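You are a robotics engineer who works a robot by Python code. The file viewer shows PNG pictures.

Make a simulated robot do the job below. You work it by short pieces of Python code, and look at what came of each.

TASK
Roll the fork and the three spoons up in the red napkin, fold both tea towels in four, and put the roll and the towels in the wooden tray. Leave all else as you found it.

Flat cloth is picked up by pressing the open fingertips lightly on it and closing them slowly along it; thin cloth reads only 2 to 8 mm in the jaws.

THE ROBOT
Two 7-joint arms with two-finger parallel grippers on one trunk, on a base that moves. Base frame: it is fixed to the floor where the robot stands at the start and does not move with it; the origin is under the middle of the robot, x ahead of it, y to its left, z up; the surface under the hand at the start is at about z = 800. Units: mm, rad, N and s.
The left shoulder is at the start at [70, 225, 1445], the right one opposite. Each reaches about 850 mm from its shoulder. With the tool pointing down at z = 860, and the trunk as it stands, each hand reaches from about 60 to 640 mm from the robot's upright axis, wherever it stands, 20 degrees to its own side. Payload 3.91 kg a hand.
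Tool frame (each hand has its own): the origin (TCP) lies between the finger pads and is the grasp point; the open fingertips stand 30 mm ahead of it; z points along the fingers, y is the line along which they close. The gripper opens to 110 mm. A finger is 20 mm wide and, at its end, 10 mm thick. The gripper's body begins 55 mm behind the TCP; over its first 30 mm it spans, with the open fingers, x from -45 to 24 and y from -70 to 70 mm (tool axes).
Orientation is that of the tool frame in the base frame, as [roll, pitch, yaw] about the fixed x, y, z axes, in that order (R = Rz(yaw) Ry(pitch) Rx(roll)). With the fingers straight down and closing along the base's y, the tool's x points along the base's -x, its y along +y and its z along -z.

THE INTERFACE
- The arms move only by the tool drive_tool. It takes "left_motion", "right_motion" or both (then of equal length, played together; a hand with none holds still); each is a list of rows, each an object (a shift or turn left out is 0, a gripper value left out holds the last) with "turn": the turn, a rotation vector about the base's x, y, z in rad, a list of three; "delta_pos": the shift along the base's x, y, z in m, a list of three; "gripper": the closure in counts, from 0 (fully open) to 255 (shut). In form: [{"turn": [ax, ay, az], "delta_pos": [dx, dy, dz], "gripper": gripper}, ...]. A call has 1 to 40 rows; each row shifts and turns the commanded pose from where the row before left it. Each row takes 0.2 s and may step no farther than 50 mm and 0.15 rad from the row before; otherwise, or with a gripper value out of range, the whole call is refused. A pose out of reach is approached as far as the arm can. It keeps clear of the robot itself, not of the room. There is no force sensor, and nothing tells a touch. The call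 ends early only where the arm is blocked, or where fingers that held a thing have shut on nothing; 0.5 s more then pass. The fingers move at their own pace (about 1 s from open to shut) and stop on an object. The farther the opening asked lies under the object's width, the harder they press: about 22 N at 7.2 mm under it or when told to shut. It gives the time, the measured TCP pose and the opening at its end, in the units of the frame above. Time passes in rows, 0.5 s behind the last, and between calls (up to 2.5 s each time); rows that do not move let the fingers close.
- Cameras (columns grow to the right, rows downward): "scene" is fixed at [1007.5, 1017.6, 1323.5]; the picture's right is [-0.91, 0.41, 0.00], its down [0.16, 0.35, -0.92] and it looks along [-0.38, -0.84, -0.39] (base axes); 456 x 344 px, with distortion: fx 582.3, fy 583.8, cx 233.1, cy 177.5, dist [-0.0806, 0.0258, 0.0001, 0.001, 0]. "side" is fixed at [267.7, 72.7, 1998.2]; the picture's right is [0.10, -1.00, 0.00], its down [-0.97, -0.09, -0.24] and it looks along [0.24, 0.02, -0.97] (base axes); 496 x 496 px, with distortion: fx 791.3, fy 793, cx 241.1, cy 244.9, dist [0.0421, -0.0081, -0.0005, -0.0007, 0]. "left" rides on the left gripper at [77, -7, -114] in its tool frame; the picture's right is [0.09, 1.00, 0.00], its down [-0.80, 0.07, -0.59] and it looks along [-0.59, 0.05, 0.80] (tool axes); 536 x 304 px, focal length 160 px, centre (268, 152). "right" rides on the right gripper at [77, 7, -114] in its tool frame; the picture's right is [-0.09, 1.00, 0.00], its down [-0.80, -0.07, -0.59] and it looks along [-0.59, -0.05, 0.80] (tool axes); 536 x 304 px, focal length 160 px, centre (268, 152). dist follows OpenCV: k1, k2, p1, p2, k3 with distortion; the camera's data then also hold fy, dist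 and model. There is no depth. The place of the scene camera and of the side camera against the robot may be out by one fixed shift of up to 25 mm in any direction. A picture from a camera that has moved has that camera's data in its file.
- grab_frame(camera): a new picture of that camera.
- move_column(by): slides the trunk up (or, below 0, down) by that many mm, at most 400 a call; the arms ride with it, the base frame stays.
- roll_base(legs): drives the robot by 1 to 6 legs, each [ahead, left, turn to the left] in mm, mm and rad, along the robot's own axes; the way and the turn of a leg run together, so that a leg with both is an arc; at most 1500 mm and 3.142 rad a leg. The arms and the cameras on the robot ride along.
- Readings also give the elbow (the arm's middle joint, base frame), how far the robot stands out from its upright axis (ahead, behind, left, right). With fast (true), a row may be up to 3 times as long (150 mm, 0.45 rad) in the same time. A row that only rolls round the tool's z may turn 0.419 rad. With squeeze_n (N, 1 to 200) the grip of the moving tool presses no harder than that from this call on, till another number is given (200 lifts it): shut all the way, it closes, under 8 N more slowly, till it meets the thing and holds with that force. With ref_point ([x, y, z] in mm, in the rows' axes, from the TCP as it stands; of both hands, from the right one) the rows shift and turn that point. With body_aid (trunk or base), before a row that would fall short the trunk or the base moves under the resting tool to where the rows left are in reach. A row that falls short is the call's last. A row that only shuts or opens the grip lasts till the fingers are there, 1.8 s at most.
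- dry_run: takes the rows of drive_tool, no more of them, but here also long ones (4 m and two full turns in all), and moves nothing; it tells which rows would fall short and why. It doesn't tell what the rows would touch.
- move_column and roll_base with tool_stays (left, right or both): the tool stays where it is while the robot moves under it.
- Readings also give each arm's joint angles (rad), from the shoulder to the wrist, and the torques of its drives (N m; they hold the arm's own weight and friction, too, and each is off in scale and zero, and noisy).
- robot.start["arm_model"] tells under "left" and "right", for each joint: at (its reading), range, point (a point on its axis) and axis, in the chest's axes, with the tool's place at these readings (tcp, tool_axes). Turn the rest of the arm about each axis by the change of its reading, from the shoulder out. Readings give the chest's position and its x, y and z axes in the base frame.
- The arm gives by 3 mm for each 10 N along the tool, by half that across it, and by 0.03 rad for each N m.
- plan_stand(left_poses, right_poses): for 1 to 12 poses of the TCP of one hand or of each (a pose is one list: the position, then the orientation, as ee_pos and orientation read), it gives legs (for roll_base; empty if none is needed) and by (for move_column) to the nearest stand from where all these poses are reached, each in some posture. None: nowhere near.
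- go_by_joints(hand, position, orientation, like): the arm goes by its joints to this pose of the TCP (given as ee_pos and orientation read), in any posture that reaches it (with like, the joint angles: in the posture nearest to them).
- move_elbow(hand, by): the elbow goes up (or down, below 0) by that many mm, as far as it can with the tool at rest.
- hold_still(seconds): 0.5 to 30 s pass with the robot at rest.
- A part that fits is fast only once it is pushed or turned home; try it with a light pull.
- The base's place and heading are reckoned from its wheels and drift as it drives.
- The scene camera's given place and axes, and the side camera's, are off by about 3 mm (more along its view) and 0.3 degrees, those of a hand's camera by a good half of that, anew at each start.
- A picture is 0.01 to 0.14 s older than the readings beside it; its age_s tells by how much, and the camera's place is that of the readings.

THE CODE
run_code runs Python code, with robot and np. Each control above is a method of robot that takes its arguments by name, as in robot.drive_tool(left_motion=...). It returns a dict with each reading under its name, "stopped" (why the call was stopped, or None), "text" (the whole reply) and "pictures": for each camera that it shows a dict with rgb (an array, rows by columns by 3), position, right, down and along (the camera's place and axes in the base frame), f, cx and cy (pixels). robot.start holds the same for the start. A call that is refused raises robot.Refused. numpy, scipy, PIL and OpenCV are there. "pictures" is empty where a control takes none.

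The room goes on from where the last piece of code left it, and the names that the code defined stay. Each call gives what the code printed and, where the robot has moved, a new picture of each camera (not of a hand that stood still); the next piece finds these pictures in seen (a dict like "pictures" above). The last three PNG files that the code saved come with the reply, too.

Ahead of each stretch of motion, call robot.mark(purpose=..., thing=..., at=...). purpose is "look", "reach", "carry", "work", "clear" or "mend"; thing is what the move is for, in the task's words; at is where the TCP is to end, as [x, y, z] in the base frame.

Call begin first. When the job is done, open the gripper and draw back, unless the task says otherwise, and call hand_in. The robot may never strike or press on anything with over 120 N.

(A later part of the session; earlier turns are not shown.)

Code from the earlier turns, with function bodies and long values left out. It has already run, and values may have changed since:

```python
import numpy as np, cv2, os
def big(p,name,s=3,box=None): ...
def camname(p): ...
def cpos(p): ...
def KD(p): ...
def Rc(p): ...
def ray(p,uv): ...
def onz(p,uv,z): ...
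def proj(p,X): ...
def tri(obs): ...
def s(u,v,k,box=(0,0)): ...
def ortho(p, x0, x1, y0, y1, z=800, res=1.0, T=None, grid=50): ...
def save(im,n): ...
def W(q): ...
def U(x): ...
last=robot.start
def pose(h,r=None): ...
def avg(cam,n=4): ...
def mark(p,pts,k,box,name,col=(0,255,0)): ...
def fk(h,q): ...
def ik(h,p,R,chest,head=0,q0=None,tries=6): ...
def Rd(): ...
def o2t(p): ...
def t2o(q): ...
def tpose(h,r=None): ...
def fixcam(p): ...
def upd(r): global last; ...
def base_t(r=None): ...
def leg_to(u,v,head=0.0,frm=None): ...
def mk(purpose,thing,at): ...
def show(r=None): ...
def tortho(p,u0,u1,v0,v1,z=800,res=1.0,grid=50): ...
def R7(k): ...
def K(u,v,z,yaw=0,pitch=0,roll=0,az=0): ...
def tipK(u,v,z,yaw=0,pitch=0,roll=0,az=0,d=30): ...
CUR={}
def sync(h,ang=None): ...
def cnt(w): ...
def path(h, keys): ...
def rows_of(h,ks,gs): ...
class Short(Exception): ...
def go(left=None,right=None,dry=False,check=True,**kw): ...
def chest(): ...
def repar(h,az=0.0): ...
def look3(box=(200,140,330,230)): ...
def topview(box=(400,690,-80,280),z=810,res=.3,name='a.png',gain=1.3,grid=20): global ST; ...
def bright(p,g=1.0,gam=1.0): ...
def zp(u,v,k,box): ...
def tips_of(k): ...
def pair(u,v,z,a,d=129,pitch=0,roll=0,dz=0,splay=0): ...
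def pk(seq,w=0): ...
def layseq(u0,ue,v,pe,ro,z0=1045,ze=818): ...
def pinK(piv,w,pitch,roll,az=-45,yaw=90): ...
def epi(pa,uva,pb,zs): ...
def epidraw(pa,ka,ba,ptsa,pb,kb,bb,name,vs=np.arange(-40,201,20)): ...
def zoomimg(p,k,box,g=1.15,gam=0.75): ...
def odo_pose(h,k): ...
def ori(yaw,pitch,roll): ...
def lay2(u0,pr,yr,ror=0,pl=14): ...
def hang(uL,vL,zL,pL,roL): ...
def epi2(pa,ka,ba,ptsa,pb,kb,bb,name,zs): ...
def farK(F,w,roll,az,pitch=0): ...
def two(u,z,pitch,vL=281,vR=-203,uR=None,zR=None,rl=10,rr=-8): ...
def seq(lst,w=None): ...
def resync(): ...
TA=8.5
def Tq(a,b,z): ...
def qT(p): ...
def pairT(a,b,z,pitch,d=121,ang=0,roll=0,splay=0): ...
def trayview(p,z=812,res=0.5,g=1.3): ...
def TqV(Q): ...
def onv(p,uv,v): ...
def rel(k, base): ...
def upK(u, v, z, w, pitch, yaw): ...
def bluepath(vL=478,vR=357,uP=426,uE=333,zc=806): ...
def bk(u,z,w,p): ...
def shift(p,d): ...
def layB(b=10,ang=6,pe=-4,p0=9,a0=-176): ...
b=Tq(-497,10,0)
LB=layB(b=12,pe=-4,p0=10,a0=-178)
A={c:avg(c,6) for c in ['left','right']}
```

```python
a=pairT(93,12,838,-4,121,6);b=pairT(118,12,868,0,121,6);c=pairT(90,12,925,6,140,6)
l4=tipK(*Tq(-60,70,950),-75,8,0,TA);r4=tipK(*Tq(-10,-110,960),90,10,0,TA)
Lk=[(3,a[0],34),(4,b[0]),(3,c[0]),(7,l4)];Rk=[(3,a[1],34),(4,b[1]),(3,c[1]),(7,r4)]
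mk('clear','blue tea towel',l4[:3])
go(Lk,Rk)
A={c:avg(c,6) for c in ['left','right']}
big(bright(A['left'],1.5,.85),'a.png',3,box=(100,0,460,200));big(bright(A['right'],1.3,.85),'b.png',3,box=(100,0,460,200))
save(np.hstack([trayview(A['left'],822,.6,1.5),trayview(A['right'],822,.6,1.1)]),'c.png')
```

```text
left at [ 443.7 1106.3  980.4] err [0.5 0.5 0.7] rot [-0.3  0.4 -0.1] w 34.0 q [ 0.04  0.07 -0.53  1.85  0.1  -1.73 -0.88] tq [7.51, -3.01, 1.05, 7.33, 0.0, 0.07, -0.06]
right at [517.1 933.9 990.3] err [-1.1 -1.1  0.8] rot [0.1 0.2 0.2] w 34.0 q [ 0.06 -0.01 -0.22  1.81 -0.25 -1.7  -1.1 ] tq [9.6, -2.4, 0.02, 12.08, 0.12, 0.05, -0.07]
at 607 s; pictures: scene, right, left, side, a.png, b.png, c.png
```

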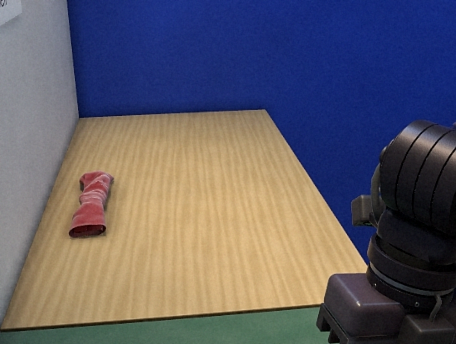

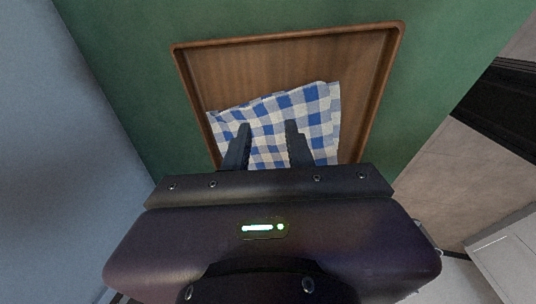

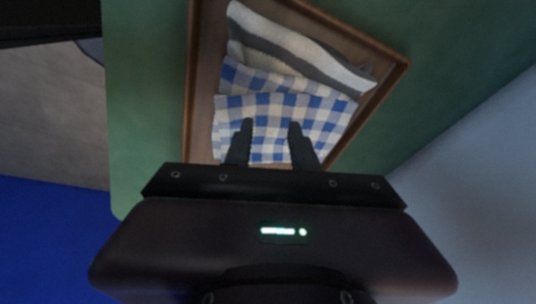

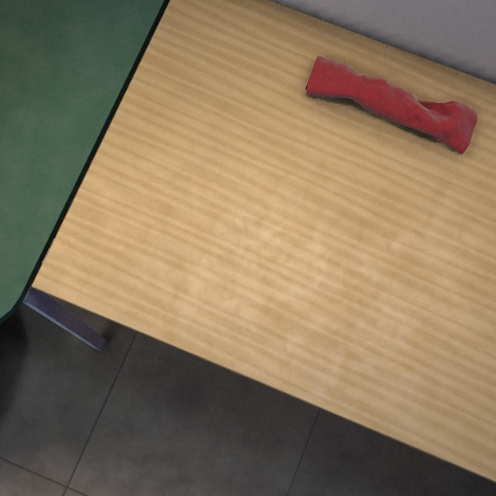

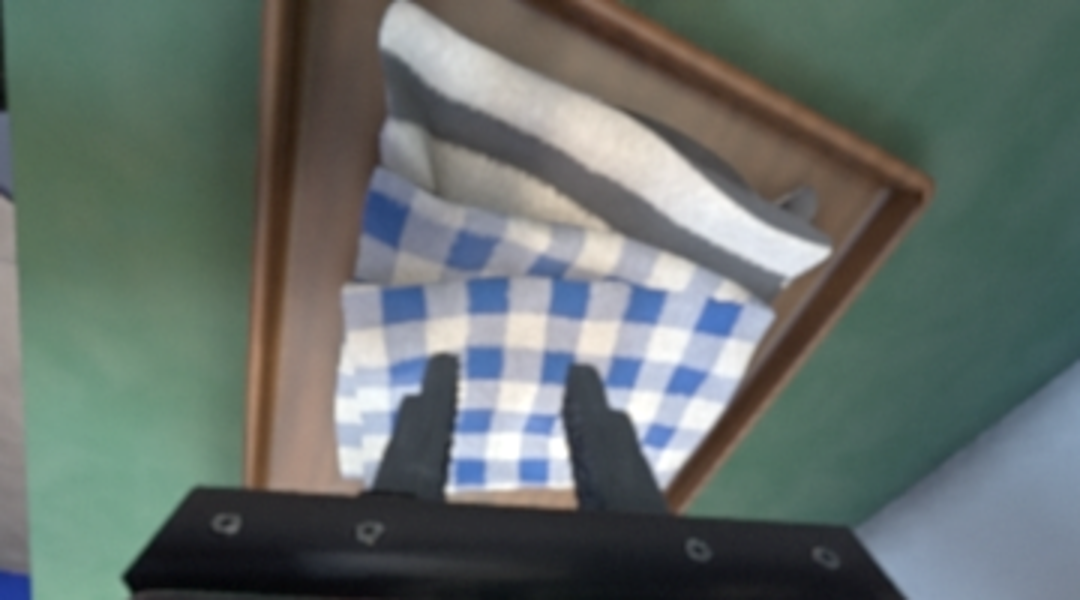

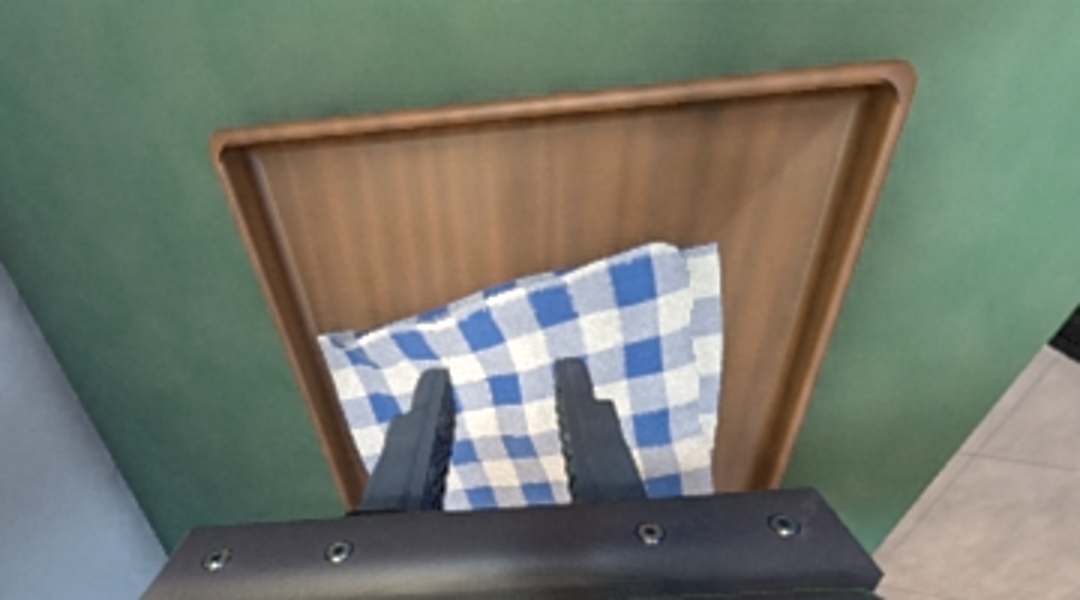

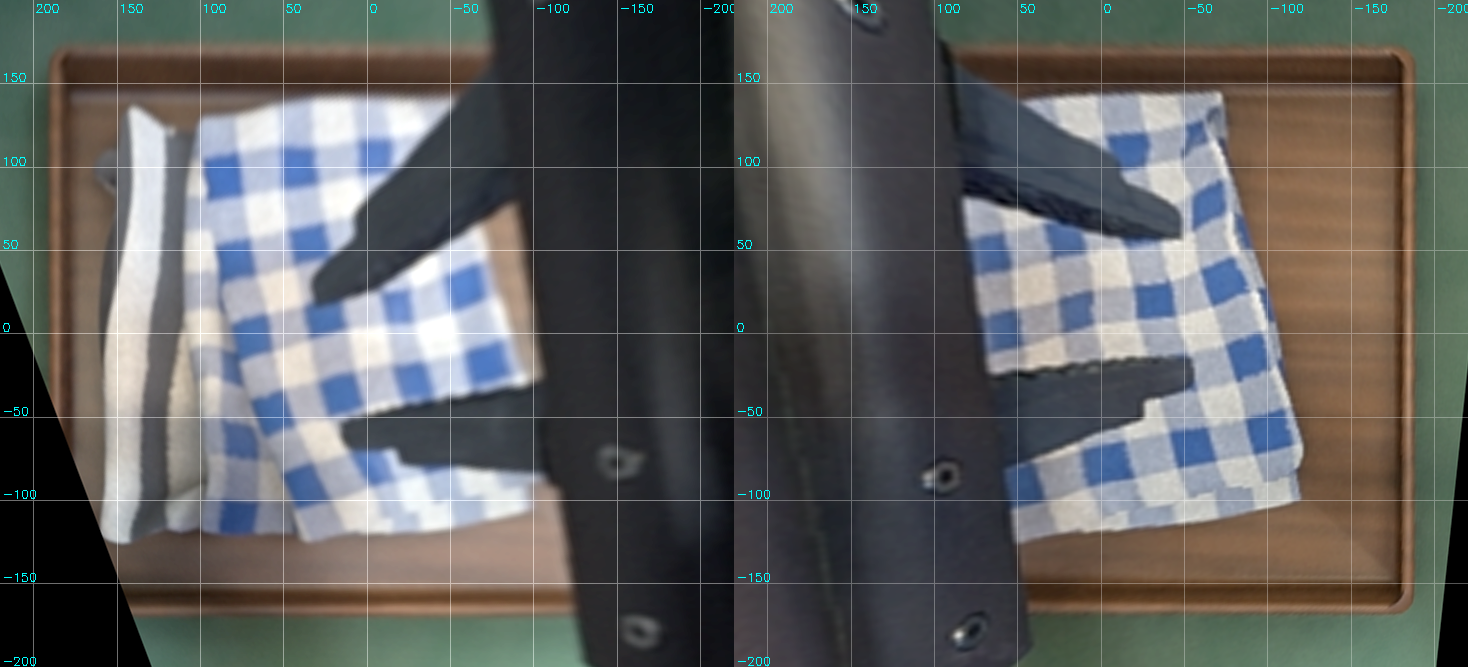

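```python
V1=fixcam(A['left'])
for p in (10,16,22):
    hv=tipK(*Tq(-112,40,880),17,p,0,TA);dn=tipK(*Tq(-106,38,828),17,p,0,TA);pl_=tipK(*Tq(-112,95,850),3,p,0,TA)
    print(p,end=' ');go(left=[(12,hv,24),(5,dn),(6,pl_)],dry=True)
```

```text
10 stretched 1.2 rows 29
29 left hand would fall short: row 7, 8, 9, 10, 11, 12, 13 (row 7: the arm would meet the robot's body; short by 7.0 mm and 0.14 rad; another posture of the arm reaches the last pose; with body_aid the robot looks for a place from which the rows are in reach)
16 stretched 1.2 rows 29
29 every row is in reach
22 stretched 1.2 rows 29
29 every row is in reach
at 607 s; pictures: scene, side
```

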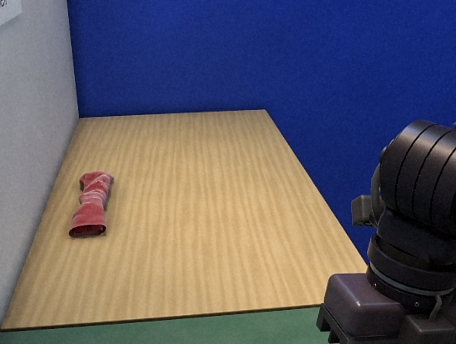

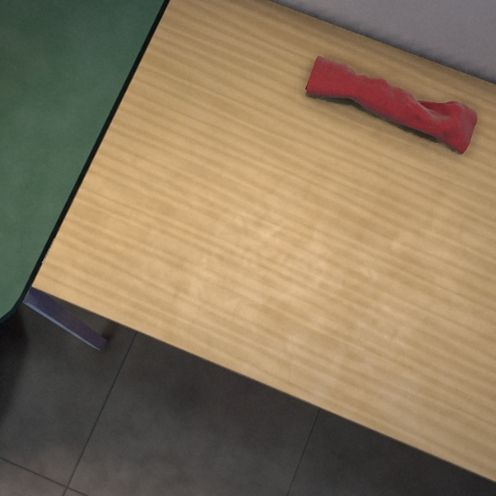

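```python
hv=tipK(*Tq(-124,36,878),0,18,0,TA+17)
mk('mend','blue tea towel, skewed half',tipK(*Tq(-106,38,828),0,18,0,TA+17)[:3])
go(left=[(14,hv,24)])
A={c:avg(c,8) for c in ['left']}
V2=fixcam(A['left'])
big(bright(V2,1.5,.85),'a.png',6,box=(170,40,370,175));big(bright(V1,1.5,.85),'b.png',9,box=(200,45,310,170))
```

```text
stretched 1.04 rows 15
left at [ 381.1 1059.7  906.9] err [0.4 0.5 0.4] rot [ 0.2 -0.2  0.2] w 24.1 q [ 0.16  0.27 -1.2   1.74  0.96 -1.48  0.55] tq [5.93, -3.56, 2.7, 6.55, 0.12, 0.26, -0.14]
at 610 s; pictures: scene, left, side, a.png, b.png
```

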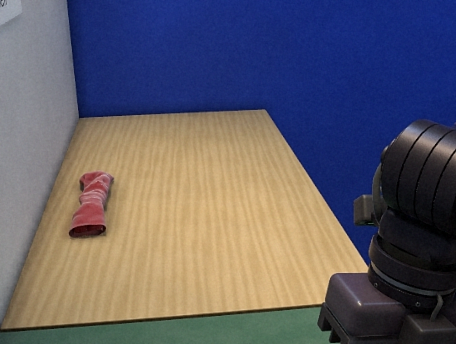

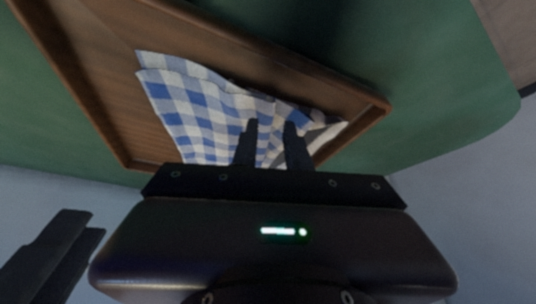

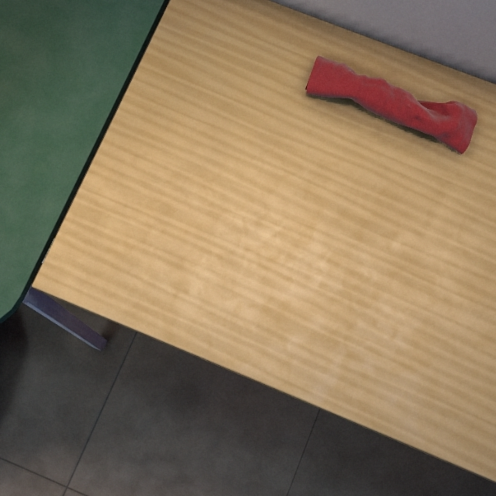

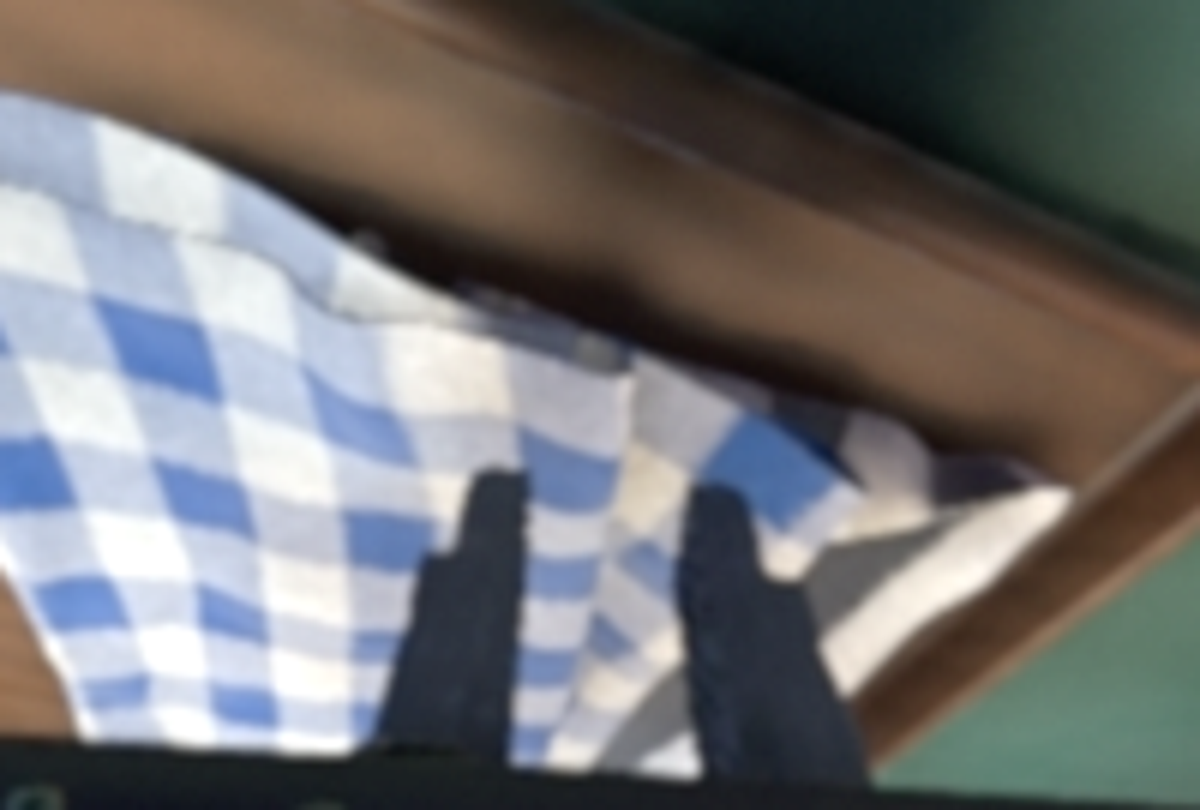

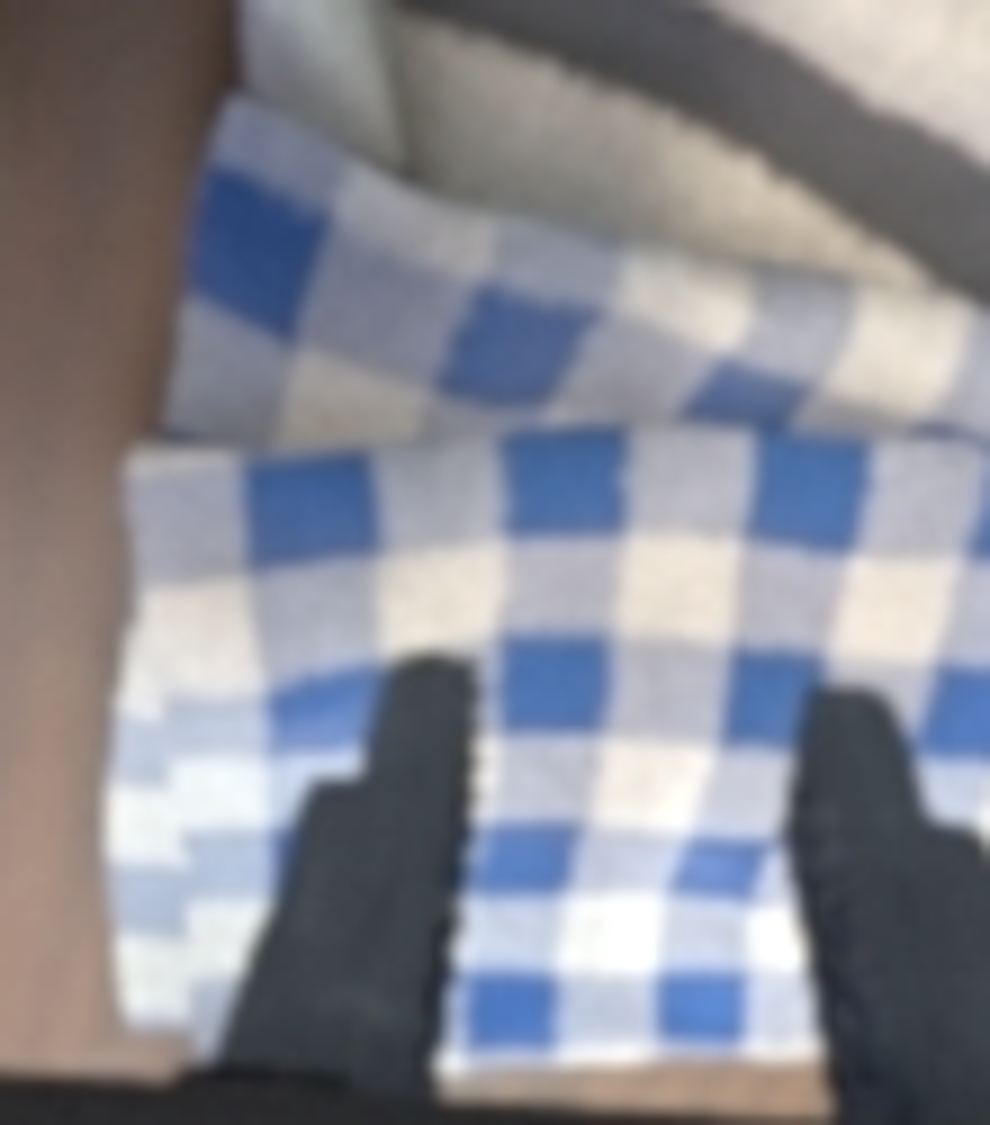

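```python
P={'T1':((628,375),(125,458)),'T2':((518,425),(250,578)),'T3':((622,460),(243,463)),'T4':((528,498),(378,553)),'T5':((505,345),(135,590)),'T6':((608,515),(372,458)),
'B1':((748,408),(190,293)),'B2':((840,480),(210,165)),'B3':((697,478),(290,342)),'B4':((790,535),(330,215)),'B5':((865,492),(232,92)),'B6':((635,350),(165,428)),'B7':((628,445),(278,435))}
for n,(a,b) in P.items():
    r=tri([(V2,s(*a,6,(170,40))),(V1,s(*b,9,(200,45)))]);print(n,qT(U(r[0])).round(1),np.round(r[1],1).tolist())
print(qT(tips_of(np.r_[tpose('left')[0],CUR['left'][3:]])).round(1))
```

```text
T1 [-124.4   42.1  834.4] [[-0.4, 0.2], [-0.2, -0.3]]
T2 [-100.7   26.2  831.2] [[-1.0, 0.5], [-0.4, -0.8]]
T3 [-105.7   48.6  836.9] [[-0.6, 0.3], [-0.3, -0.6]]
T4 [-78.9  36.1 828.1] [[-0.6, 0.3], [-0.2, -0.6]]
T5 [-119.6   17.8  832.2] [[-0.7, 0.3], [-0.3, -0.5]]
T6 [-84.5  54.2 831.6] [[-0.6, 0.3], [-0.2, -0.5]]
B1 [-120.    70.6  826.3] [[-1.3, 0.6], [-0.7, -1.2]]
B2 [-119.4   92.6  838.2] [[-1.1, 0.4], [-0.6, -1.0]]
B3 [-102.1   68.5  830.4] [[-0.5, 0.2], [-0.2, -0.5]]
B4 [-100.8   91.7  838.3] [[-1.0, 0.4], [-0.5, -1.0]]
B5 [-117.5  102.   835.5] [[-0.2, 0.1], [-0.1, -0.2]]
B6 [-120.2   44.7  820.4] [[-1.0, 0.4], [-0.4, -0.8]]
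B7 [-101.1   51.6  826.3] [[-0.9, 0.4], [-0.4, -0.8]]
[-123.5   36.4  878.4]
at 610 s; pictures: none, as the robot has not moved
```

```python
k1=tipK(*Tq(-113,40,827),0,18,0,TA+17);k2=tipK(*Tq(-113,38,825),0,18,0,TA+17)
go(left=[(5,k1)])
A={c:avg(c,6) for c in ['left']}
big(bright(A['left'],1.5,.85),'a.png',8,box=(200,70,340,175))
print(last['left_joint torques'])
```

```text
left at [ 390.8 1064.7  855.8] err [-0.2 -0.2  0.3] rot [ 0.1 -0.1 -0.1] w 24.1 q [ 0.01  0.16 -1.    1.58  0.8  -1.28  0.52] tq [5.95, -3.9, 0.89, 7.02, 0.29, 0.24, -0.13]
[5.95, -3.9, 0.89, 7.02, 0.29, 0.24, -0.13]
at 612 s; pictures: scene, left, side, a.png
```

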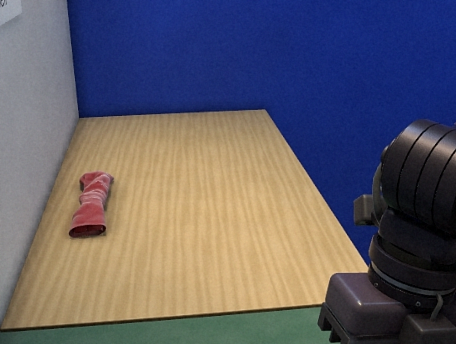

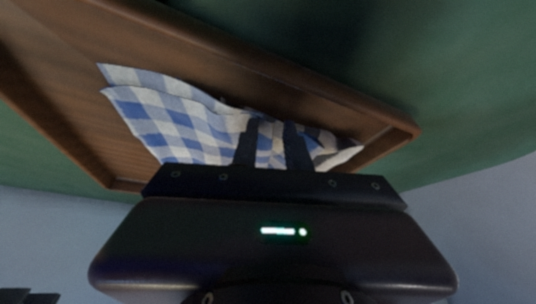

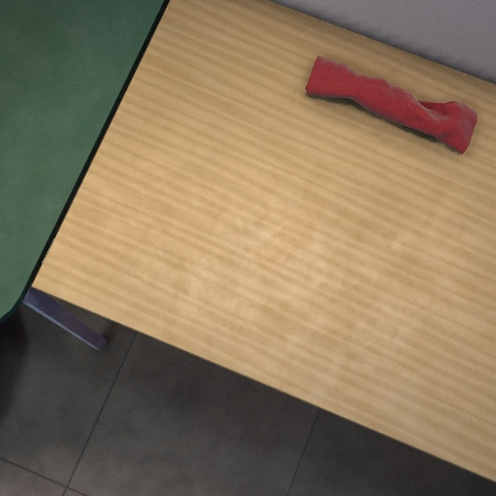

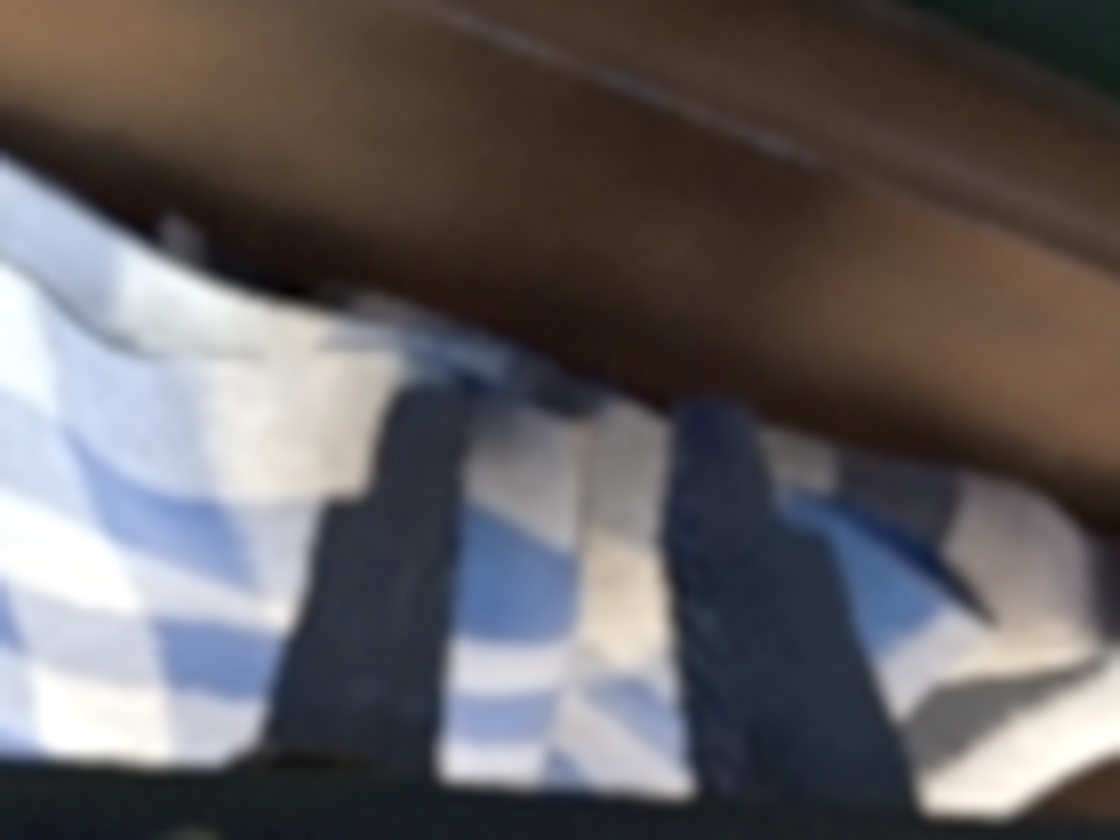

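```python
k2=tipK(*Tq(-113,39.5,825.3),0,18,0,TA+17)
go(left=[(4,k2,(0,)),(1,None,0)])
A={c:avg(c,6) for c in ['left']}
big(bright(A['left'],1.5,.85),'a.png',8,box=(200,70,340,175))
```

```text
left at [ 391.  1064.9  854.2] err [0.  0.5 0.4] rot [ 0.1 -0.2 -0.1] w 2.2 q [ 0.01  0.16 -0.99  1.57  0.79 -1.27  0.52] tq [5.56, -4.43, 0.74, 6.63, 0.28, 0.32, -0.09]
at 614 s; pictures: scene, left, side, a.png
```

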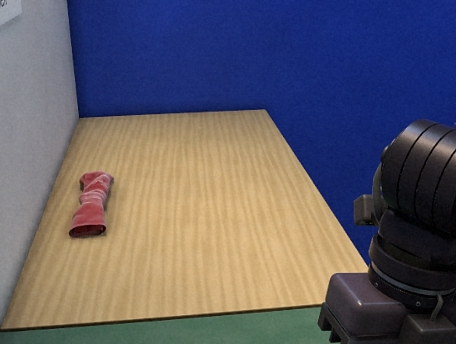

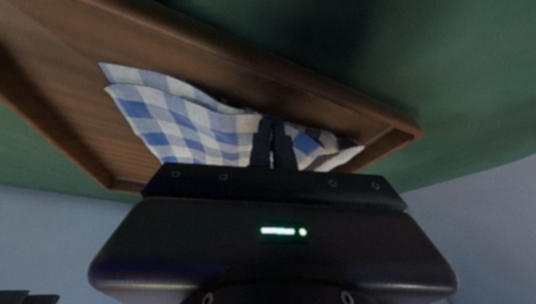

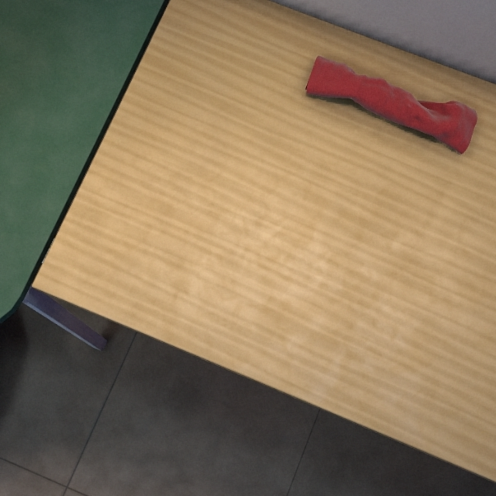

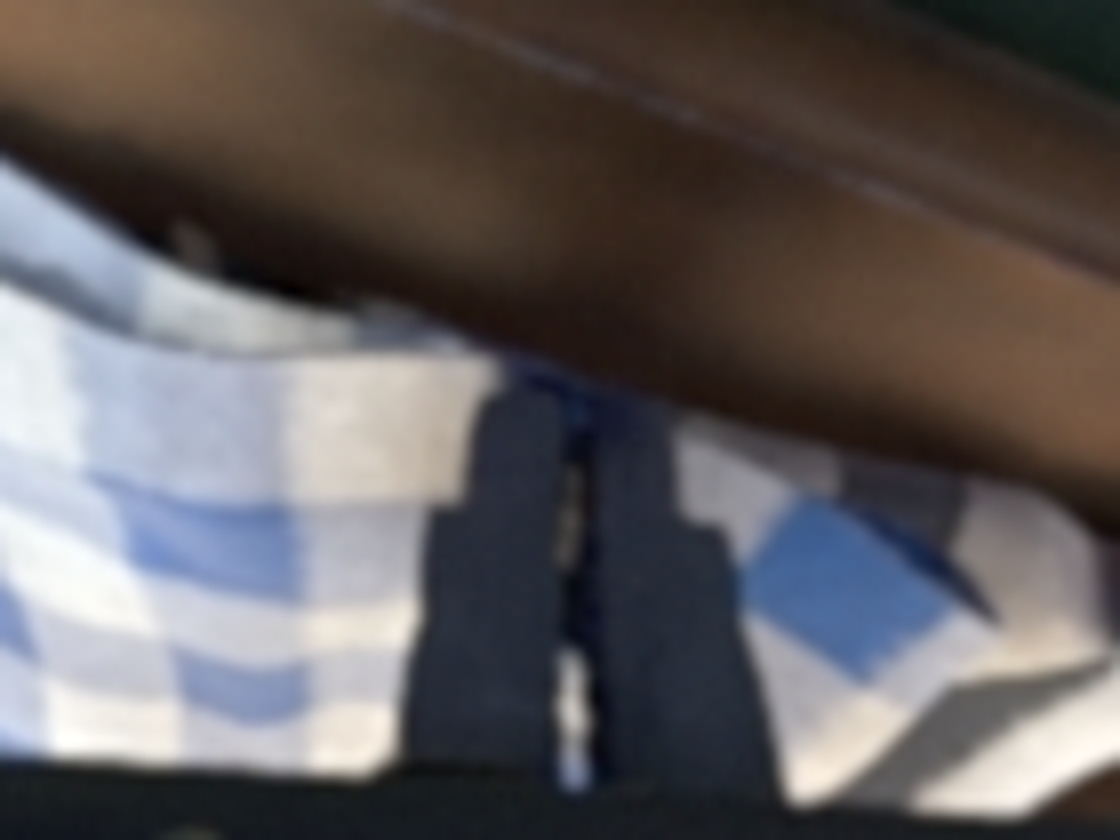

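```python
ks=[(3,tipK(*Tq(-111,48,846),0,18,0,TA+15)),(4,tipK(*Tq(-109,78,856),0,18,0,TA+8)),(4,tipK(*Tq(-110,94,850),0,18,0,TA+4))]
go(left=ks)
A={c:avg(c,6) for c in ['left','right']}
big(bright(A['left'],1.5,.85),'a.png',5,box=(110,40,370,175));big(bright(A['right'],1.3,.85),'b.png',5,box=(160,10,420,175))
save(np.hstack([trayview(A['left'],824,.6,1.5),trayview(A['right'],818,.6,1.1)]),'c.png')
```

```text
left at [ 386.3 1121.2  879.3] err [1.  0.5 0.8] rot [-0.2 -0.   0.3] w 2.2 q [-0.17  0.25 -0.72  1.81  0.53 -1.25  0.31] tq [4.07, -1.4, 0.54, 7.02, 0.22, 0.43, -0.07]
at 616 s; pictures: scene, left, side, a.png, b.png, c.png
```

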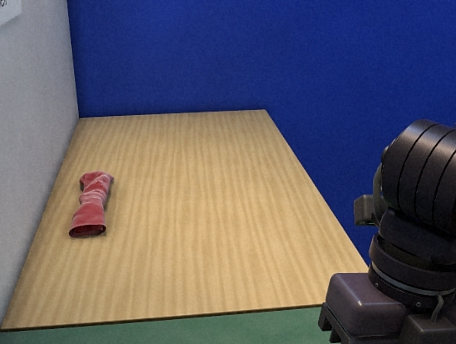

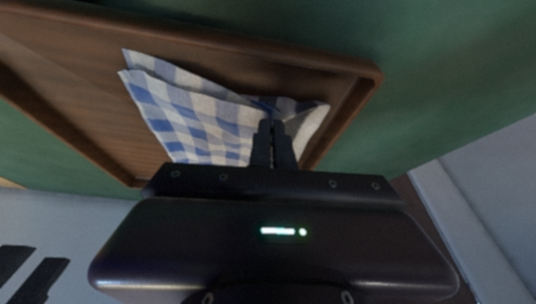

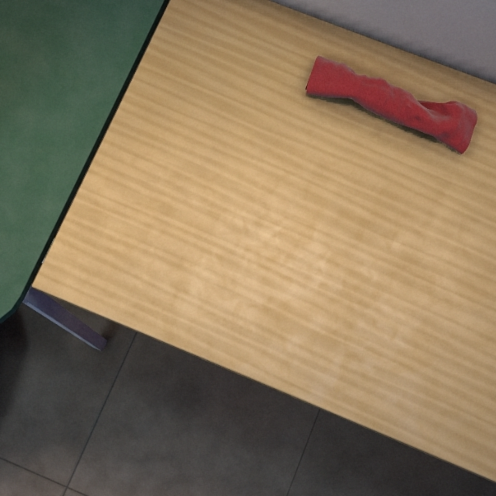

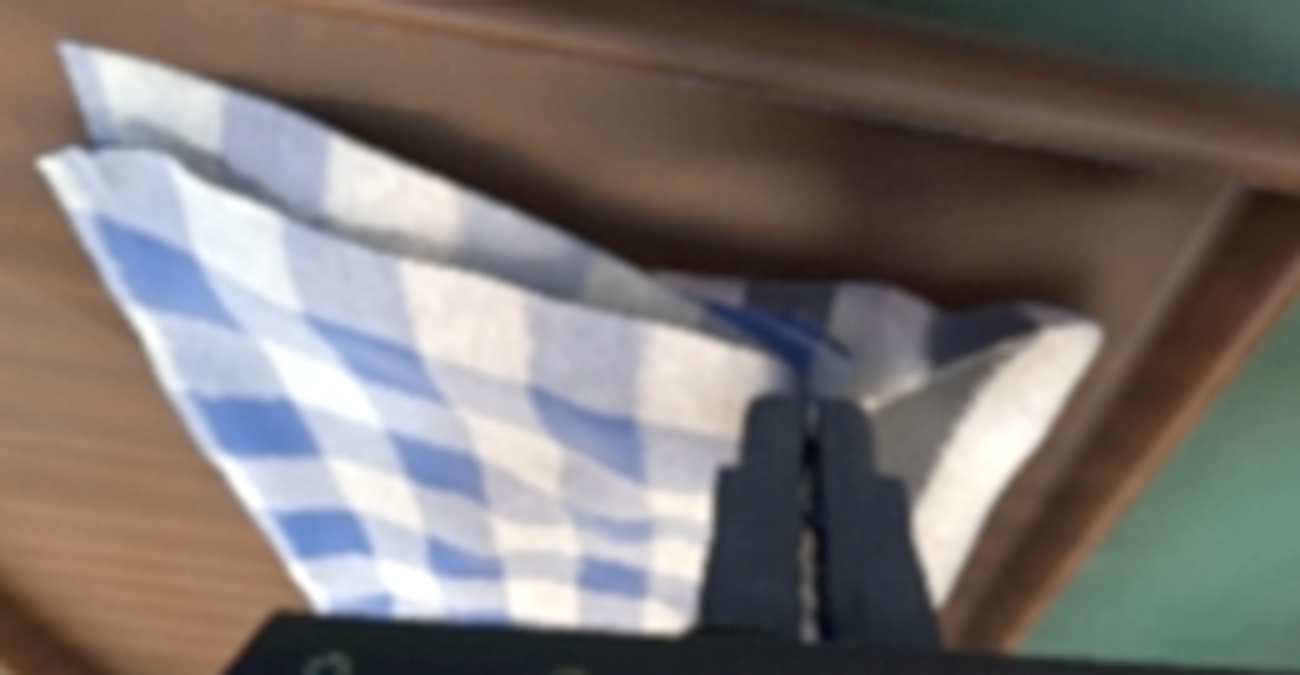

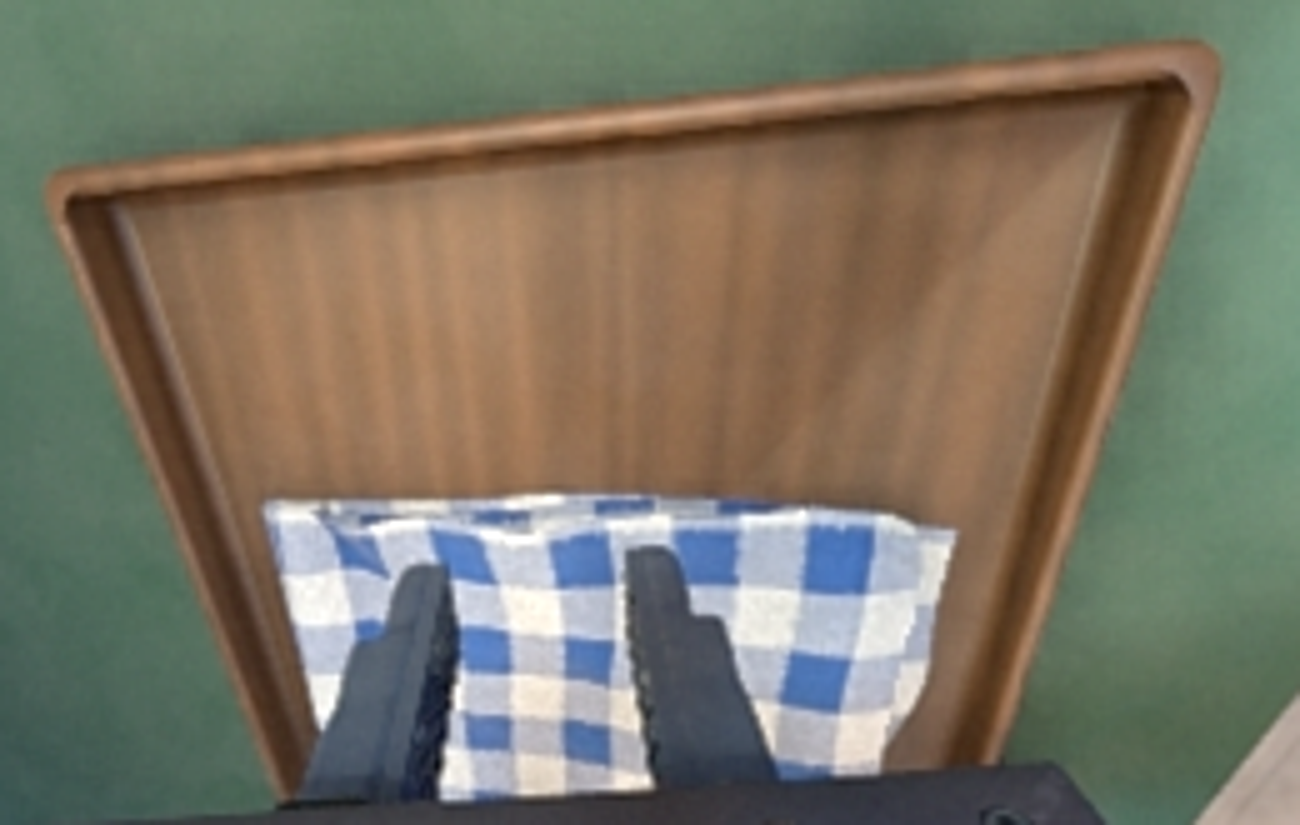

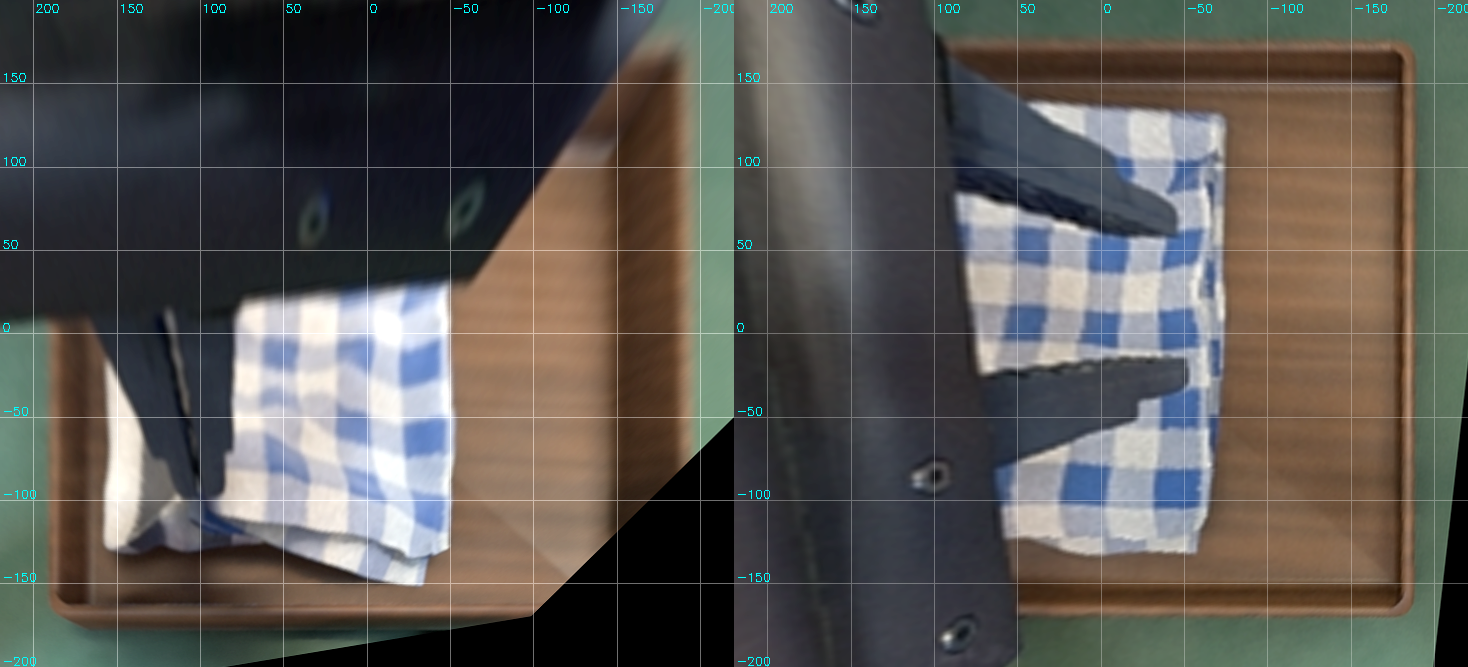

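```python
mk('clear','blue tea towel',tipK(*Tq(-60,90,960),-60,20,0,TA)[:3])
ks=[(2,tipK(*Tq(-110,94,845),0,18,0,TA+4)),(2,tipK(*Tq(-110,95,845),0,18,0,TA+4),22),(3,tipK(*Tq(-116,101,875),0,18,0,TA+4)),(10,tipK(*Tq(-30,85,975),-70,20,0,TA),44)]
go(left=ks)
A={c:avg(c,8) for c in ['left','right']}
big(bright(A['left'],1.5,.85),'a.png',5,box=(140,10,400,175));big(bright(A['right'],1.3,.85),'b.png',5,box=(160,10,420,175))
save(np.hstack([trayview(A['left'],826,.6,1.5),trayview(A['right'],818,.6,1.1)]),'c.png')
```

```text
stretched 1.24 rows 23
left at [ 465.1 1125.5 1003.5] err [0.5 1.4 0.3] rot [-0.5  0.1 -0.2] w 44.4 q [ 0.03  0.18 -0.52  1.94 -0.1  -1.58 -0.59] tq [7.74, -2.22, 1.67, 7.18, 0.14, 0.34, -0.1]
at 622 s; pictures: scene, left, side, a.png, b.png, c.png
```

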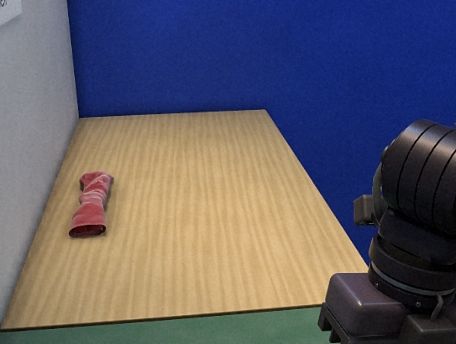

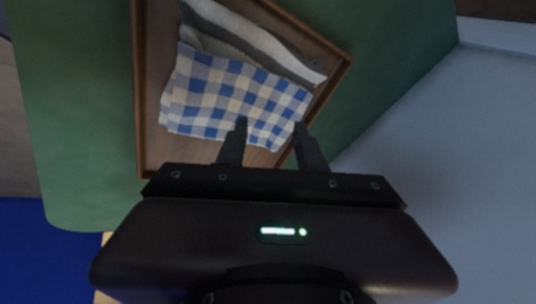

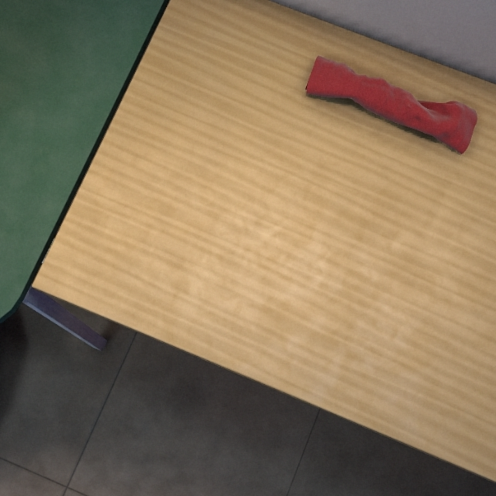

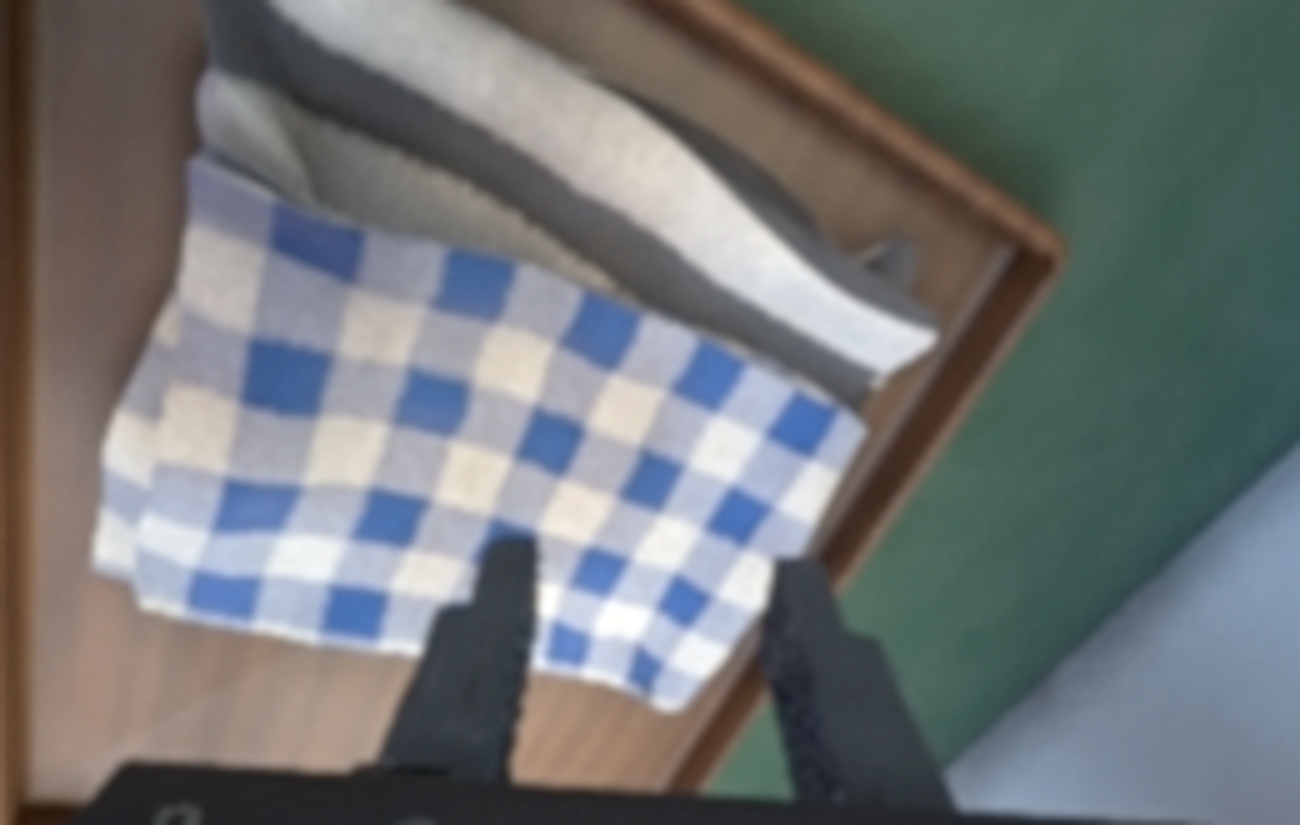

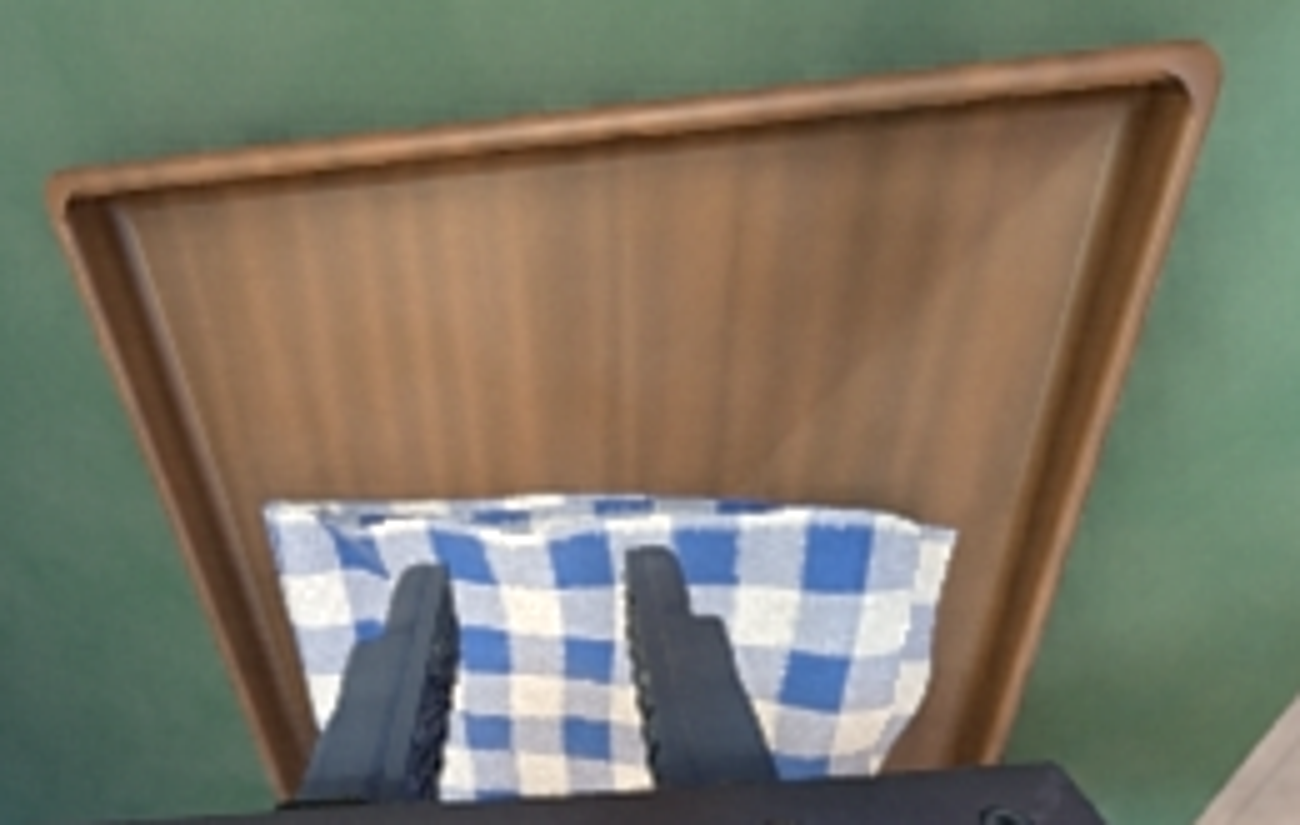

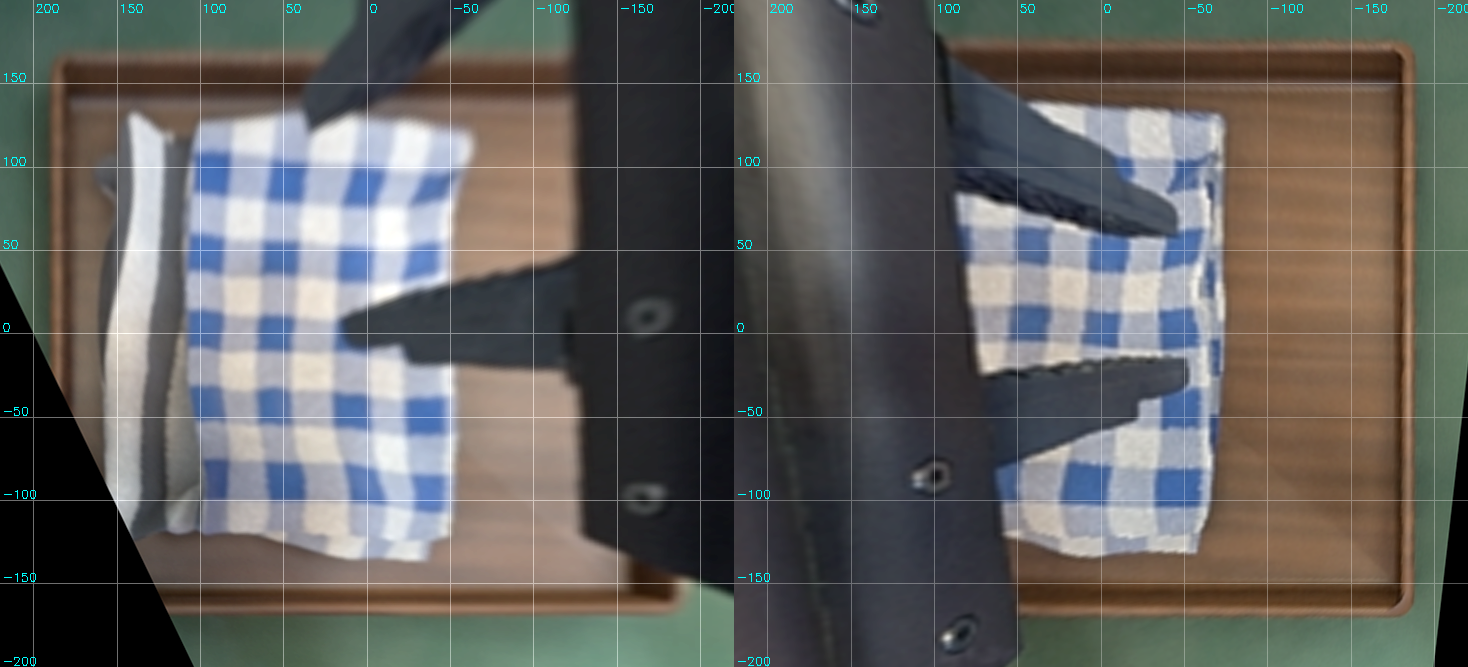

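```python
import linecache,re
ks=sorted([k for k in linecache.cache if re.fullmatch(r'code\d+',k)],key=lambda k:int(k[4:]))
print(len(ks))
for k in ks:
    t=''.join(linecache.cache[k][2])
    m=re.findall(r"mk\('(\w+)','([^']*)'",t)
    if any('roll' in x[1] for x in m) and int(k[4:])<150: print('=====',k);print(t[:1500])
topview((740,900,-50,300),818,0.3,'a.png',1.3,20)
big(bright(avg('scene',8),1.2,.9),'b.png',10,box=(55,160,130,250))
```

```text
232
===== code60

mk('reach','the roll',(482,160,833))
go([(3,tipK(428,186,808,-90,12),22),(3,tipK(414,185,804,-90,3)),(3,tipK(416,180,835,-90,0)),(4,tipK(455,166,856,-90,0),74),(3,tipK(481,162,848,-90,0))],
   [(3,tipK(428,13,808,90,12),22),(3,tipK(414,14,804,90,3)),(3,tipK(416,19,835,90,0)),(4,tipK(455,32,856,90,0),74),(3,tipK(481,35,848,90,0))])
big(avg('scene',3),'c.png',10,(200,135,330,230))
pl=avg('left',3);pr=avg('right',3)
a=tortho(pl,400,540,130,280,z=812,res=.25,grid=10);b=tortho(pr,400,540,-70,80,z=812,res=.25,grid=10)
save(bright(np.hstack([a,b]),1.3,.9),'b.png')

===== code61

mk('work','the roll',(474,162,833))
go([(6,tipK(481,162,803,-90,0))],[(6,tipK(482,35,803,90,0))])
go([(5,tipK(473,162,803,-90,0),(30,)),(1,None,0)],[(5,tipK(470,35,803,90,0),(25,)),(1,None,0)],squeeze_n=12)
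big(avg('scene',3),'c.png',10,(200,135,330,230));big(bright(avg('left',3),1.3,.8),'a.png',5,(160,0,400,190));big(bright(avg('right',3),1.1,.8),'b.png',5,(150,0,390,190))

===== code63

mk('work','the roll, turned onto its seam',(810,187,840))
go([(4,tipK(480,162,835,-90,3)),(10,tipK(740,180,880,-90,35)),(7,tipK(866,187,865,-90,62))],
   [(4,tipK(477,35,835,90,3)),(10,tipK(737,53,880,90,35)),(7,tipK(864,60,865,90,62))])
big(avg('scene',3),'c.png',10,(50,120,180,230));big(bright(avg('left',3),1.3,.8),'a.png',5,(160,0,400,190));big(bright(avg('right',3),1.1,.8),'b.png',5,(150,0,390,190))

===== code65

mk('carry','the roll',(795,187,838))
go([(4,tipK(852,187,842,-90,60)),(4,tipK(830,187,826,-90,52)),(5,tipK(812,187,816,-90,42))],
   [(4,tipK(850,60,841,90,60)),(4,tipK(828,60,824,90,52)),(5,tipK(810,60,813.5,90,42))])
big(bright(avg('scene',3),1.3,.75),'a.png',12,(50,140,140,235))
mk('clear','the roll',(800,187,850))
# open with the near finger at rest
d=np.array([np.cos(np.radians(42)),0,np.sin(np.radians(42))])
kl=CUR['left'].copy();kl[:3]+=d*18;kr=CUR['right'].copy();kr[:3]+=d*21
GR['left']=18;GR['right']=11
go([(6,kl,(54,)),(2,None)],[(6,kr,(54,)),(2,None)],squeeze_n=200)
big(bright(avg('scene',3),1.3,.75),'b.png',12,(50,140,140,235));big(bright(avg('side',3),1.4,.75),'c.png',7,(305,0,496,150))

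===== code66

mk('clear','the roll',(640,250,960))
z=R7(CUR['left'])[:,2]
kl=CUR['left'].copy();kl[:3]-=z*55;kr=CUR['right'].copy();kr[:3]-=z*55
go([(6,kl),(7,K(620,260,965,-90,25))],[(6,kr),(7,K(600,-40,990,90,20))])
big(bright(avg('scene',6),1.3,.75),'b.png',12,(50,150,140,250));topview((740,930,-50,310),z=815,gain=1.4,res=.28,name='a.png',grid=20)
at 622 s; pictures: a.png, b.png
```

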